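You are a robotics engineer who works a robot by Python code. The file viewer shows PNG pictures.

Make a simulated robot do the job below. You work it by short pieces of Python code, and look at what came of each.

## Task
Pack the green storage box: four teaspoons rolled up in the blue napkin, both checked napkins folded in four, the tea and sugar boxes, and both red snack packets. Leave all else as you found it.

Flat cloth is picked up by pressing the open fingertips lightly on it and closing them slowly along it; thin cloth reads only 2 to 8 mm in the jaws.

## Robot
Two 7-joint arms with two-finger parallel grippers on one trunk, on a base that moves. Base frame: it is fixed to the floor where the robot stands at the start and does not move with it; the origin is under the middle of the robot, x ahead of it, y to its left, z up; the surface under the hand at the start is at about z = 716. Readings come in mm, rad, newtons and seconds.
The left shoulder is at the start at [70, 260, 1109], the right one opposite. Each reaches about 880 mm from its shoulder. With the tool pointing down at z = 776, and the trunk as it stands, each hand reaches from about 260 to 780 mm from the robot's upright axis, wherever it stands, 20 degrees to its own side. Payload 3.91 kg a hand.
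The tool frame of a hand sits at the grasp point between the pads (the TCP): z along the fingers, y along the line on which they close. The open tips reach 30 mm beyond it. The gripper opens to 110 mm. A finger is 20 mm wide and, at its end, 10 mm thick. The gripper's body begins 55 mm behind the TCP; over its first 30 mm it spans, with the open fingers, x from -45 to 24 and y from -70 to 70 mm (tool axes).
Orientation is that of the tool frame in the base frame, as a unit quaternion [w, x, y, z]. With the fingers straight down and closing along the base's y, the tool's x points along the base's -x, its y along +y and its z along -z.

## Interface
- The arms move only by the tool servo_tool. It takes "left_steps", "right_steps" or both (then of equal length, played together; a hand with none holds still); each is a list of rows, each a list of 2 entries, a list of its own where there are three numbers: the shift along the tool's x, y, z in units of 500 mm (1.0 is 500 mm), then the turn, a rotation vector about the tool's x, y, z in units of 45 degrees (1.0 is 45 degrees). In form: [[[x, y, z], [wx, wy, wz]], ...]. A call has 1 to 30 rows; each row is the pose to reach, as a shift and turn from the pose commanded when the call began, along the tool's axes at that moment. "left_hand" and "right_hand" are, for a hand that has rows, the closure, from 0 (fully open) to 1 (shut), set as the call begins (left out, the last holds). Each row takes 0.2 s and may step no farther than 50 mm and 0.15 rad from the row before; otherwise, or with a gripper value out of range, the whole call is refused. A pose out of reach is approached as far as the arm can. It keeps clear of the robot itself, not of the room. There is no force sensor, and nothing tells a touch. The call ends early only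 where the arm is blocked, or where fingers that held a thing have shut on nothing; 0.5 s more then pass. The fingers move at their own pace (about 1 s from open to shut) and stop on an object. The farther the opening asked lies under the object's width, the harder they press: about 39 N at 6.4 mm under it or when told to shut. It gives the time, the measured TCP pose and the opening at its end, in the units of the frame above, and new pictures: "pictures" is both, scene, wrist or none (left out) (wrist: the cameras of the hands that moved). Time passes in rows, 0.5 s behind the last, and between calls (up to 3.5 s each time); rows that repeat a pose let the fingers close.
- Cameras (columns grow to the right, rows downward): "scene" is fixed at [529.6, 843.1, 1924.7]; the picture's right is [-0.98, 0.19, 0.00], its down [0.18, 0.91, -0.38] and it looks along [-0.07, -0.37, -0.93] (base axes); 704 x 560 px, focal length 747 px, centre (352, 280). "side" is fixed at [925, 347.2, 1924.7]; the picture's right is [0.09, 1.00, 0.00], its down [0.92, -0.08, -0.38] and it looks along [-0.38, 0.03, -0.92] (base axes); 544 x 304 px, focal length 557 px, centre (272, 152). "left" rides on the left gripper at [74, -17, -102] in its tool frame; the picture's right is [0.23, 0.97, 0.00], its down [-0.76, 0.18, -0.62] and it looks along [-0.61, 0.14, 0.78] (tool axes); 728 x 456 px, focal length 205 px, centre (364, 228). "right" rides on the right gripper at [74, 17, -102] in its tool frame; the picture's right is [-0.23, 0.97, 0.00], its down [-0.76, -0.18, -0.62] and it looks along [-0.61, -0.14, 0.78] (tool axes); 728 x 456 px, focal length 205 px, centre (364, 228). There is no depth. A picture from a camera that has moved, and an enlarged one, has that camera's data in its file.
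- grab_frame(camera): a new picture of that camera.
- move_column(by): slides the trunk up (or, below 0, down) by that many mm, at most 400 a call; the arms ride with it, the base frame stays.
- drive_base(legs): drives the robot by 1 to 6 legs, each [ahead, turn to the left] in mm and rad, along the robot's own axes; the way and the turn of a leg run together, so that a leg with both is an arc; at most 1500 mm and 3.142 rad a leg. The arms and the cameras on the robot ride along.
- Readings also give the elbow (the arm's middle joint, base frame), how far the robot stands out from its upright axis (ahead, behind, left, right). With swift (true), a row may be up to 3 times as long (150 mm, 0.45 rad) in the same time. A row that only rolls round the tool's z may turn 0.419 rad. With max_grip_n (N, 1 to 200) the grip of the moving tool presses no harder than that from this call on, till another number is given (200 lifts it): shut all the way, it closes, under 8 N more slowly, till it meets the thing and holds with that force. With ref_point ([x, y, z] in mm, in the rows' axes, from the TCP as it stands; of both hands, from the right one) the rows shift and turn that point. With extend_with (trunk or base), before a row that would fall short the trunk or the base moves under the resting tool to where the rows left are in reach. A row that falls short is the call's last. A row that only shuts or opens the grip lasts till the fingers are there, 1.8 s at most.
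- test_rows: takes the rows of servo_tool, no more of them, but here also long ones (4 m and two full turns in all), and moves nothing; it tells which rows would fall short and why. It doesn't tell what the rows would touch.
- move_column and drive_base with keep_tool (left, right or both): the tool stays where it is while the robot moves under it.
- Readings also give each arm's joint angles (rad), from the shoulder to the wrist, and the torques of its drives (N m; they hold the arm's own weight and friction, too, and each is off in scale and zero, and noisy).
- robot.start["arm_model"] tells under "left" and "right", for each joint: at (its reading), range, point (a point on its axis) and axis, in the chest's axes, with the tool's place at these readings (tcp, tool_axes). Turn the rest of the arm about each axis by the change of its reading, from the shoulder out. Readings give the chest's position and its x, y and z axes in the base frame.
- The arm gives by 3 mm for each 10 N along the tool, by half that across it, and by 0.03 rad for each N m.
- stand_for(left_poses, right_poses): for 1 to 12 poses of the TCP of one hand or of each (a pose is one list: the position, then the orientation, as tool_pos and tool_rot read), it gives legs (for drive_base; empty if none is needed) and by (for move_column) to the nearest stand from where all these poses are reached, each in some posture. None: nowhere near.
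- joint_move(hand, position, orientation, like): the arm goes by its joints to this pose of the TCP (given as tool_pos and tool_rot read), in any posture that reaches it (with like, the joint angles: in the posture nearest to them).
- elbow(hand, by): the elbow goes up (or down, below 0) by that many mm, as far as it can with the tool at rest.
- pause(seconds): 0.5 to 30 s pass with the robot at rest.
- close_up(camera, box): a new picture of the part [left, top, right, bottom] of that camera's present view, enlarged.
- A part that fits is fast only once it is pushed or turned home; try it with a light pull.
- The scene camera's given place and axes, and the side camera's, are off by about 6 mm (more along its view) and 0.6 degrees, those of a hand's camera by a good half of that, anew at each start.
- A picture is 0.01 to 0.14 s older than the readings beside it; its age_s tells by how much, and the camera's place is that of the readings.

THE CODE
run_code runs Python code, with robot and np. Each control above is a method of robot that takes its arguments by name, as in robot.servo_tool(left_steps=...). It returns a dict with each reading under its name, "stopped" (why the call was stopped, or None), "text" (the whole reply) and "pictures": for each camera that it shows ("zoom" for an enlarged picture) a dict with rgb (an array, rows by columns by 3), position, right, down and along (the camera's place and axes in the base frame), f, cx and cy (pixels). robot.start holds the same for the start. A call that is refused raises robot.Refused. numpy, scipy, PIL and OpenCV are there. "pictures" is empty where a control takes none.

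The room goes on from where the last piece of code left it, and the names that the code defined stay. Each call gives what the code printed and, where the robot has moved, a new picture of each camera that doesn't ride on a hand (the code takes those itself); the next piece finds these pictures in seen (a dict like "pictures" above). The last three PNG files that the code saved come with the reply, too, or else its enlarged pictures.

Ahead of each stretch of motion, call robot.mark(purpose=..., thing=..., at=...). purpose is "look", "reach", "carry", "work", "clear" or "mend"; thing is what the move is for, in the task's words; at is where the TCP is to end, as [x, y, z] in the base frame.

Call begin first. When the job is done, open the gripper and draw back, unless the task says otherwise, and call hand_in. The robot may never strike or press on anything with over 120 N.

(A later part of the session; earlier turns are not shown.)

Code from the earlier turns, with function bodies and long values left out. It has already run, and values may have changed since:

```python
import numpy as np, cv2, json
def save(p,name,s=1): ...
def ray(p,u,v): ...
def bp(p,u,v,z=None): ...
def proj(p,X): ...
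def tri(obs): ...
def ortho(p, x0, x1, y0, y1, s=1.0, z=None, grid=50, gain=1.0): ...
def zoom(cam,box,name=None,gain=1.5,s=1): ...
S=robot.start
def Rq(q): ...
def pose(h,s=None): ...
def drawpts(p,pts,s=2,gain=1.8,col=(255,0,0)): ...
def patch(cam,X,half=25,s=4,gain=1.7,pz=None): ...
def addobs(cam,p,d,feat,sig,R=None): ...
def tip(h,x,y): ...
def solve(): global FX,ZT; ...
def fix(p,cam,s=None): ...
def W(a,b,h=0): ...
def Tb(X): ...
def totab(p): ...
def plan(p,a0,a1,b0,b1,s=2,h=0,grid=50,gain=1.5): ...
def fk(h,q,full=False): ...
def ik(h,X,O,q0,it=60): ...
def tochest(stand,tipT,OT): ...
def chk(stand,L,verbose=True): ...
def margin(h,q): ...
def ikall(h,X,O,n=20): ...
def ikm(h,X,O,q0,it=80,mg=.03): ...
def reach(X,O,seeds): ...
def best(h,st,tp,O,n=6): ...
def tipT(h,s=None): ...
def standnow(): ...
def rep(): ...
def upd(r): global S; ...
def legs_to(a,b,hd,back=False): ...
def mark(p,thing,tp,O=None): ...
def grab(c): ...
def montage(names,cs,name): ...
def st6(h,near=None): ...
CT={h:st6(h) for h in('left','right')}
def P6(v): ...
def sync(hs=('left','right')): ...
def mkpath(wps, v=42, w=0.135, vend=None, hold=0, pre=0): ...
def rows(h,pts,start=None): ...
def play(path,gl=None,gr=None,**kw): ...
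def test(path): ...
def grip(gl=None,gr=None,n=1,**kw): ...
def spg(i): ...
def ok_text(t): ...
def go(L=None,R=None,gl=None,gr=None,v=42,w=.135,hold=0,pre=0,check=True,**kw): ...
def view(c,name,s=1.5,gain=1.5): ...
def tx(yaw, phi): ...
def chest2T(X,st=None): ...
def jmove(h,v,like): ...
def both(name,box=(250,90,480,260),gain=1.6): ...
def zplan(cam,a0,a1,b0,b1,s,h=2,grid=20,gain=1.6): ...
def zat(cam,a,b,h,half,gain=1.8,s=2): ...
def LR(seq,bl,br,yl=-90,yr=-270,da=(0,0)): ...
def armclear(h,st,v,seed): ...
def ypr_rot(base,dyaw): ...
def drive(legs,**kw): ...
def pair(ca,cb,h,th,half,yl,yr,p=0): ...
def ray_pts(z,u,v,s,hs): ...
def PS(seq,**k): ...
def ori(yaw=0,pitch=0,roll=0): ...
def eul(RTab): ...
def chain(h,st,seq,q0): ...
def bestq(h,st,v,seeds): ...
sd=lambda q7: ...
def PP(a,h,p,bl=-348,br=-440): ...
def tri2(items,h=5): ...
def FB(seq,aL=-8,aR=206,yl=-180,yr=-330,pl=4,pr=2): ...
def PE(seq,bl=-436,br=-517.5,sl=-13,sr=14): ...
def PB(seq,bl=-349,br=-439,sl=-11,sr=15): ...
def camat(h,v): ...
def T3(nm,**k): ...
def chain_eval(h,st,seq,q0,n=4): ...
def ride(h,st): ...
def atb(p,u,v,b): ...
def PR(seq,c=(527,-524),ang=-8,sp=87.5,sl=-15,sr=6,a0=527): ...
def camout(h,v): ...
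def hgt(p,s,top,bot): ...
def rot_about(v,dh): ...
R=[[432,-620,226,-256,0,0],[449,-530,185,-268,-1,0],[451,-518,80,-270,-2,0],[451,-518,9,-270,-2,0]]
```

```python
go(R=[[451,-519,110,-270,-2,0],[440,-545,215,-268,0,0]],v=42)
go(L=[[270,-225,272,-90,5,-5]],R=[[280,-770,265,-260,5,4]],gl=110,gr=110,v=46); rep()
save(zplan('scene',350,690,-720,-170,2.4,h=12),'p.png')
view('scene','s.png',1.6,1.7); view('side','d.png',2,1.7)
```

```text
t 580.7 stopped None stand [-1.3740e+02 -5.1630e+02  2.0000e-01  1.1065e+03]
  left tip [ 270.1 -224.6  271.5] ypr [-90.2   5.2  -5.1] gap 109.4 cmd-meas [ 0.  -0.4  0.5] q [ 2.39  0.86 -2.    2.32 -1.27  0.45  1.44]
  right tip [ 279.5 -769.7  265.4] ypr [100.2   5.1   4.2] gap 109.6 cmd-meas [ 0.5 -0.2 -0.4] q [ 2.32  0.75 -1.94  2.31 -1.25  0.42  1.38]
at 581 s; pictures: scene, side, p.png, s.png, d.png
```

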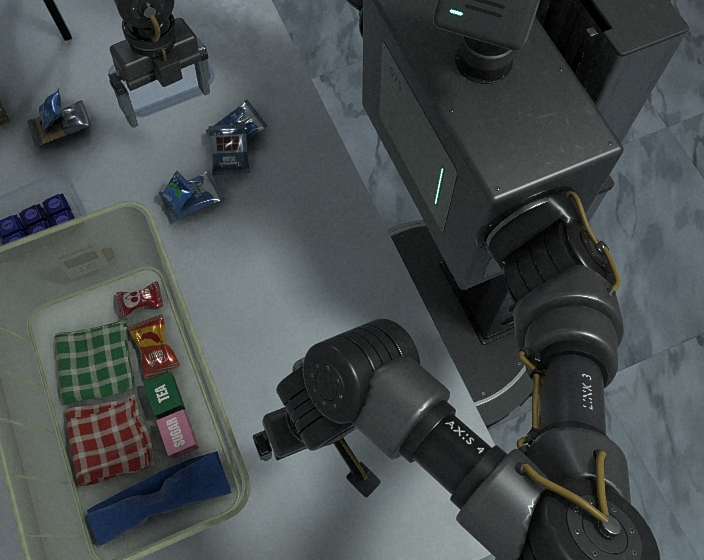

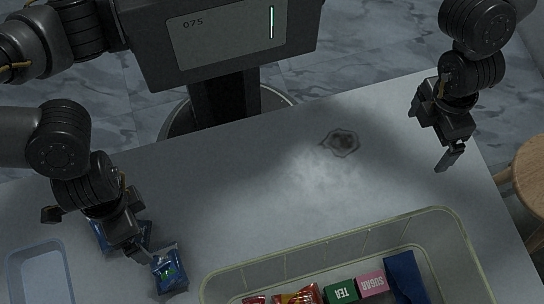

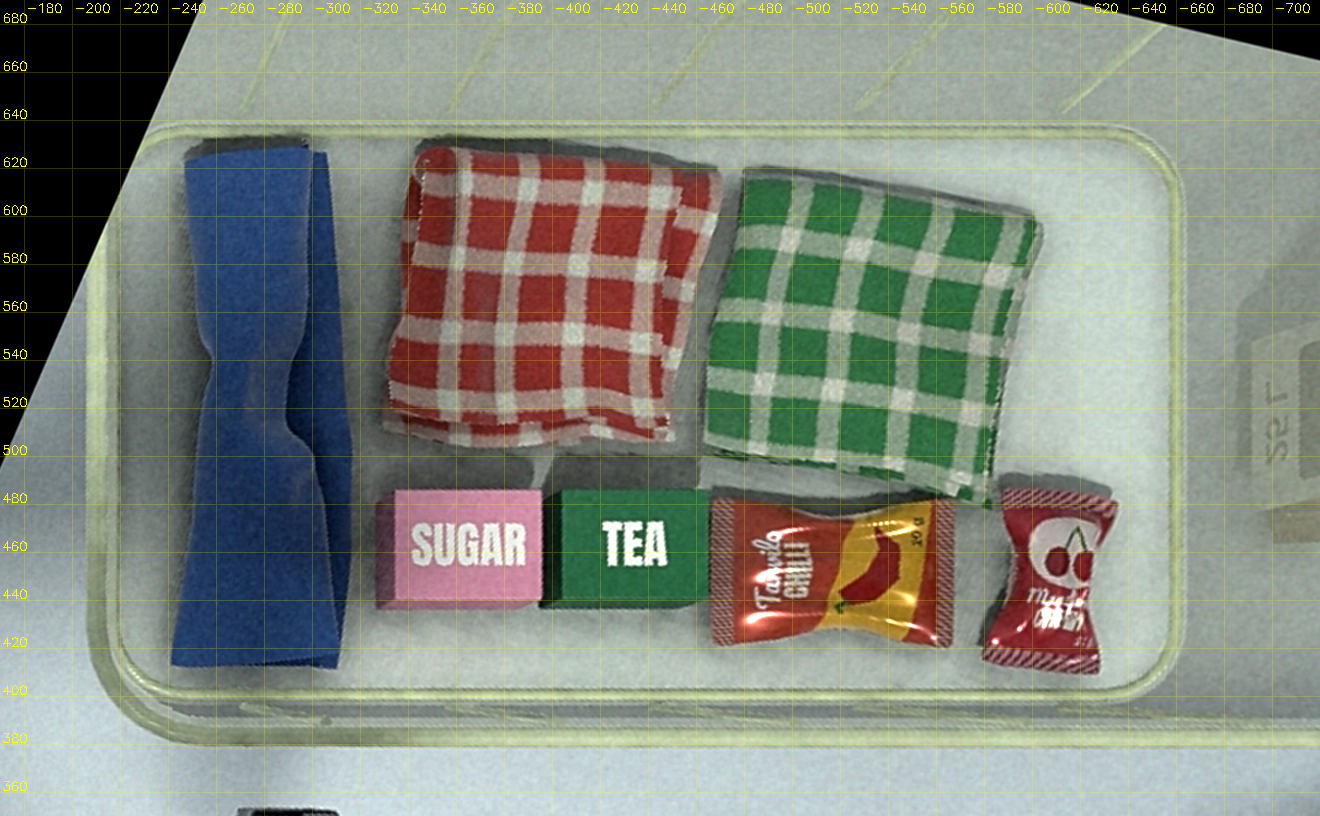

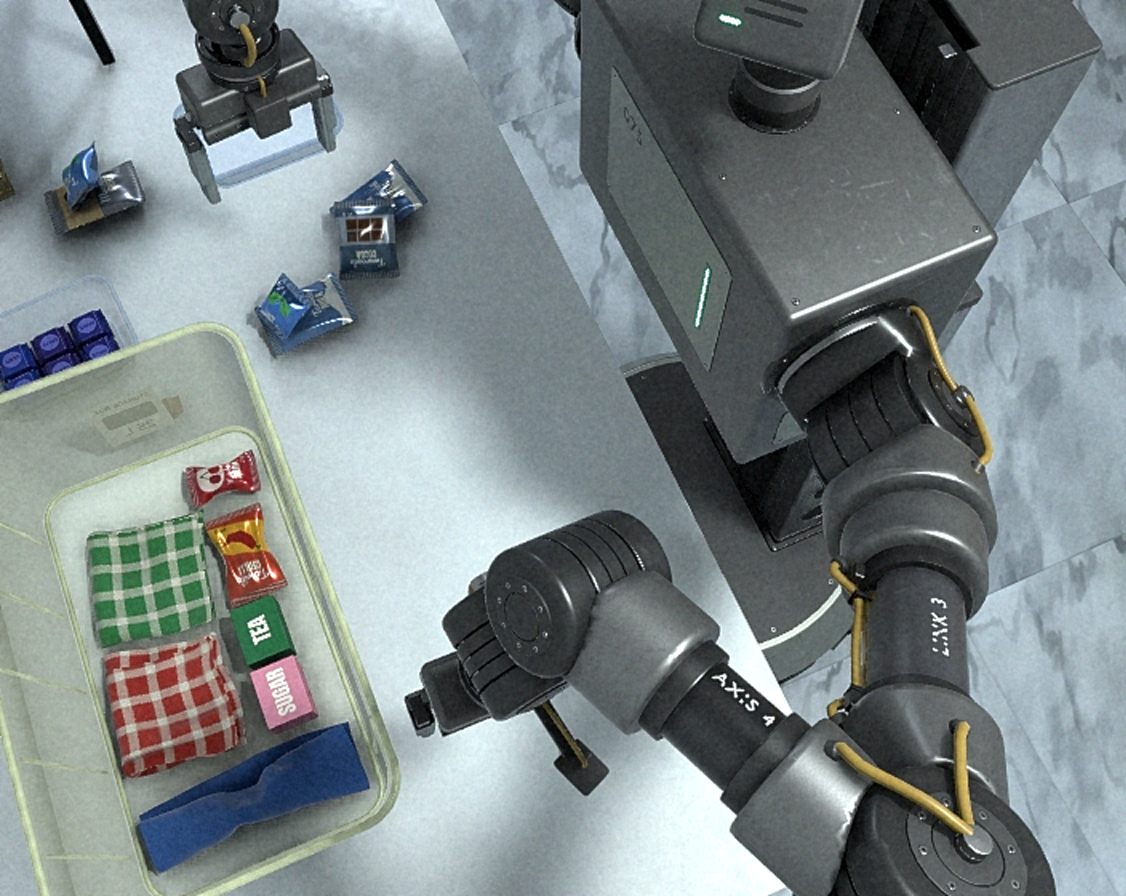

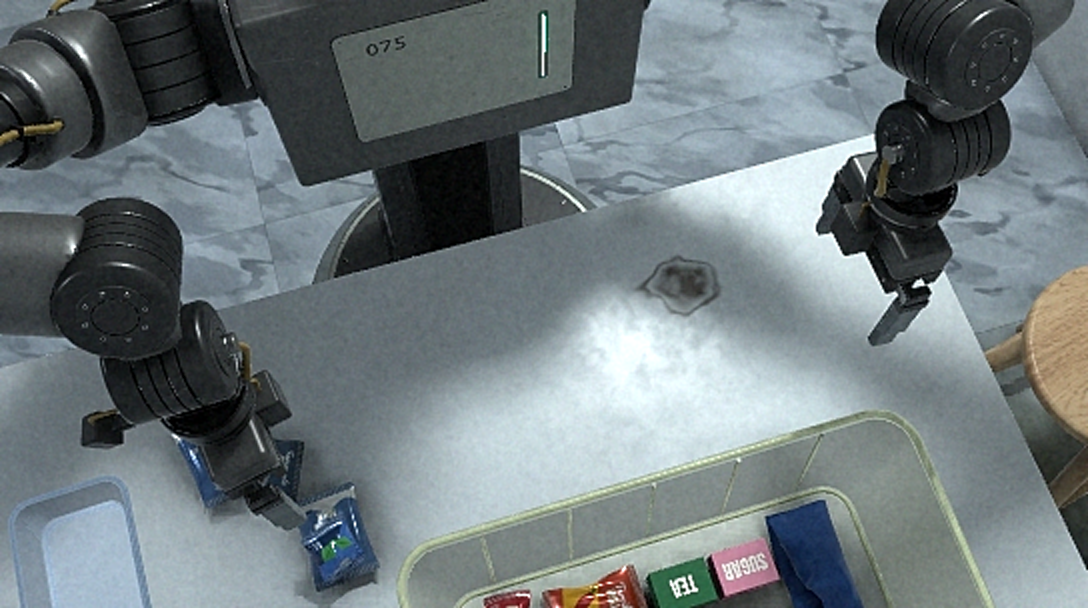

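```python
p0=fix(robot.start['pictures']['scene'],'scene'); p1=grab('scene')
A=plan(p0,100,600,-1150,-700,1.6,h=15,grid=50,gain=1.8); B=plan(p1,100,600,-1150,-700,1.6,h=15,grid=50,gain=1.8)
save(np.hstack([A,B]),'cmp.png')
save(zplan('scene',230,420,-900,-700,4.5,h=8,gain=1.8),'c.png')
save(np.hstack([np.clip(p0['rgb']*1.6,0,255),np.clip(p1['rgb']*1.6,0,255)]).astype('u1'),'both.png')
```

```text
at 581 s; pictures: cmp.png, c.png, both.png
```

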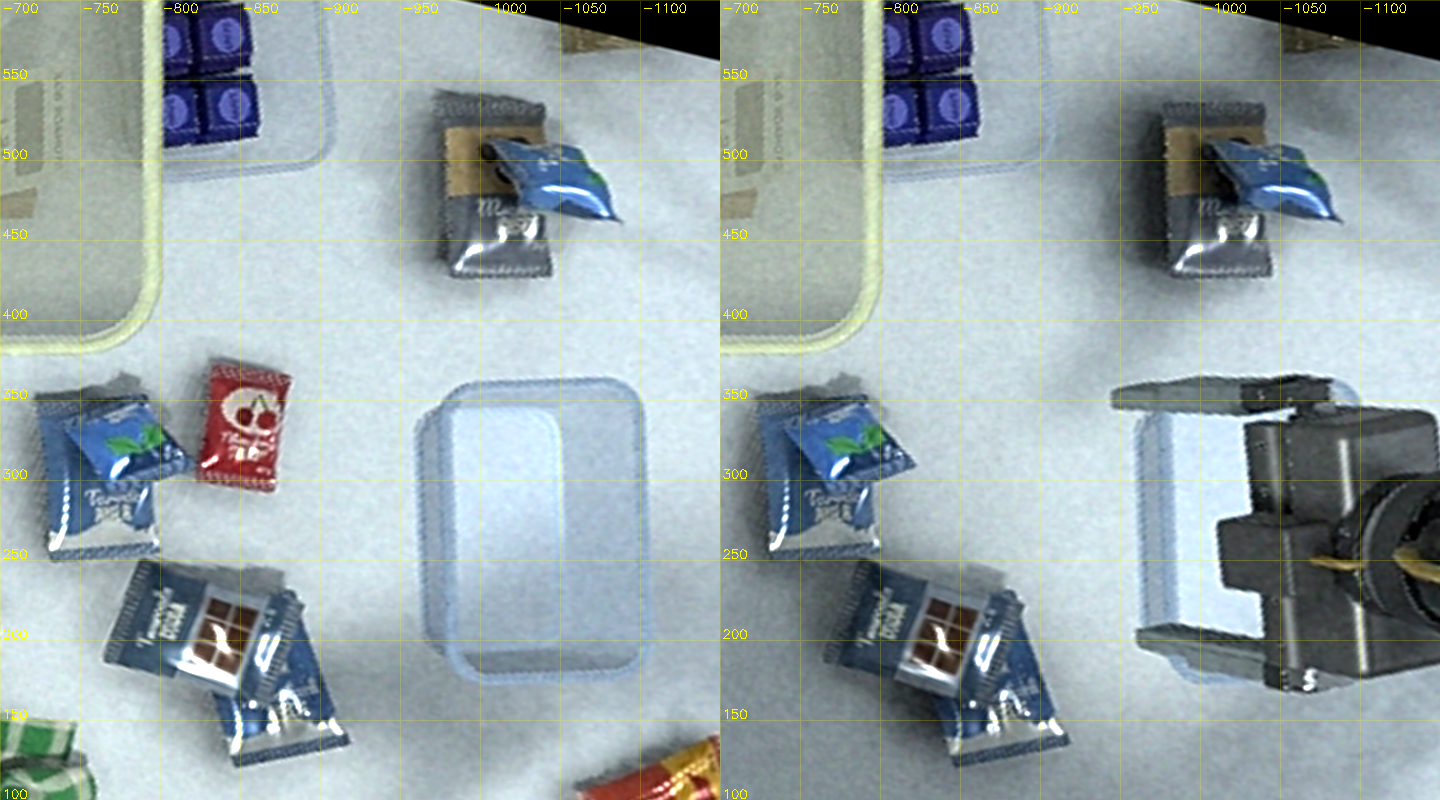

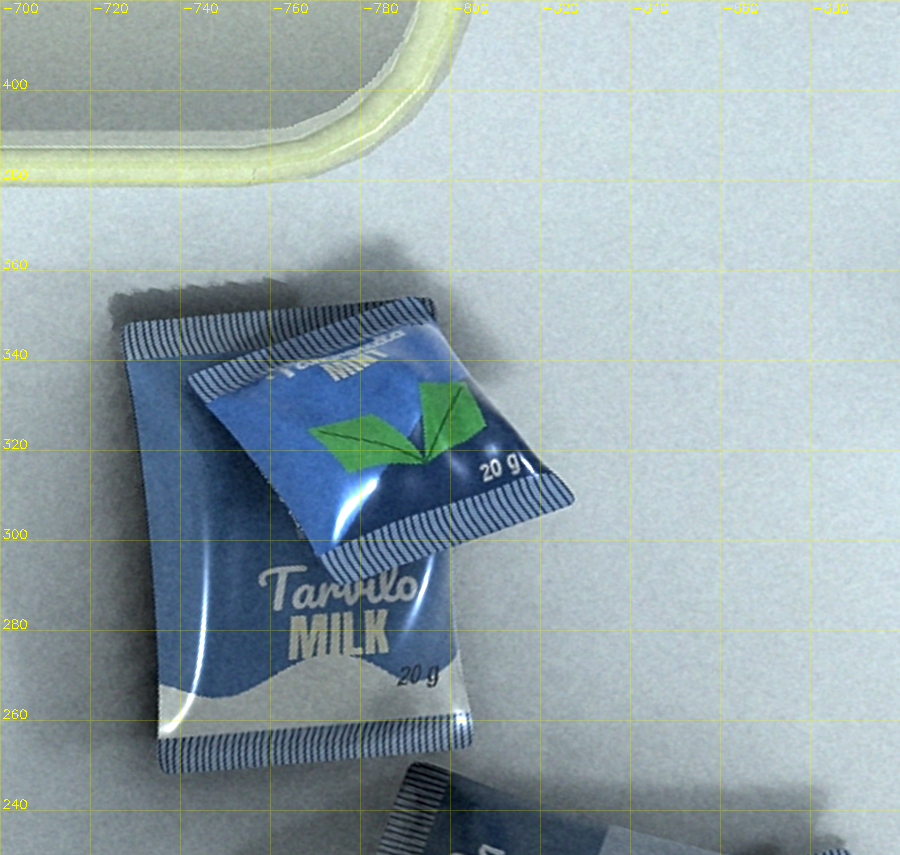

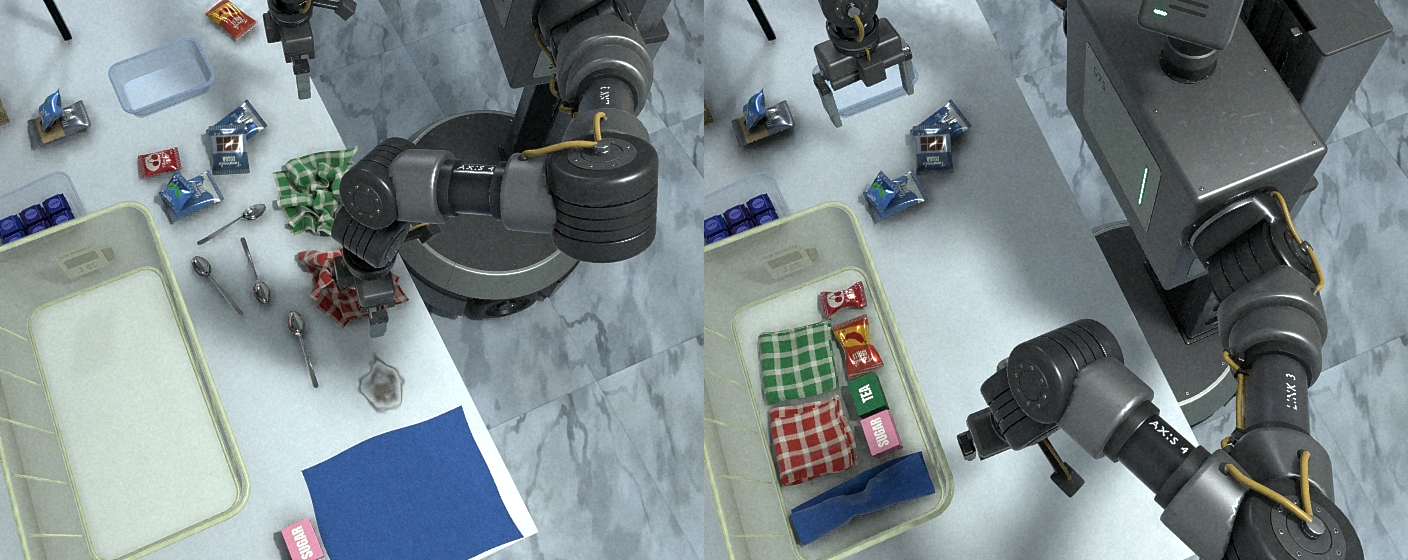

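Request:
hand_in()

```text
Handed in.
```

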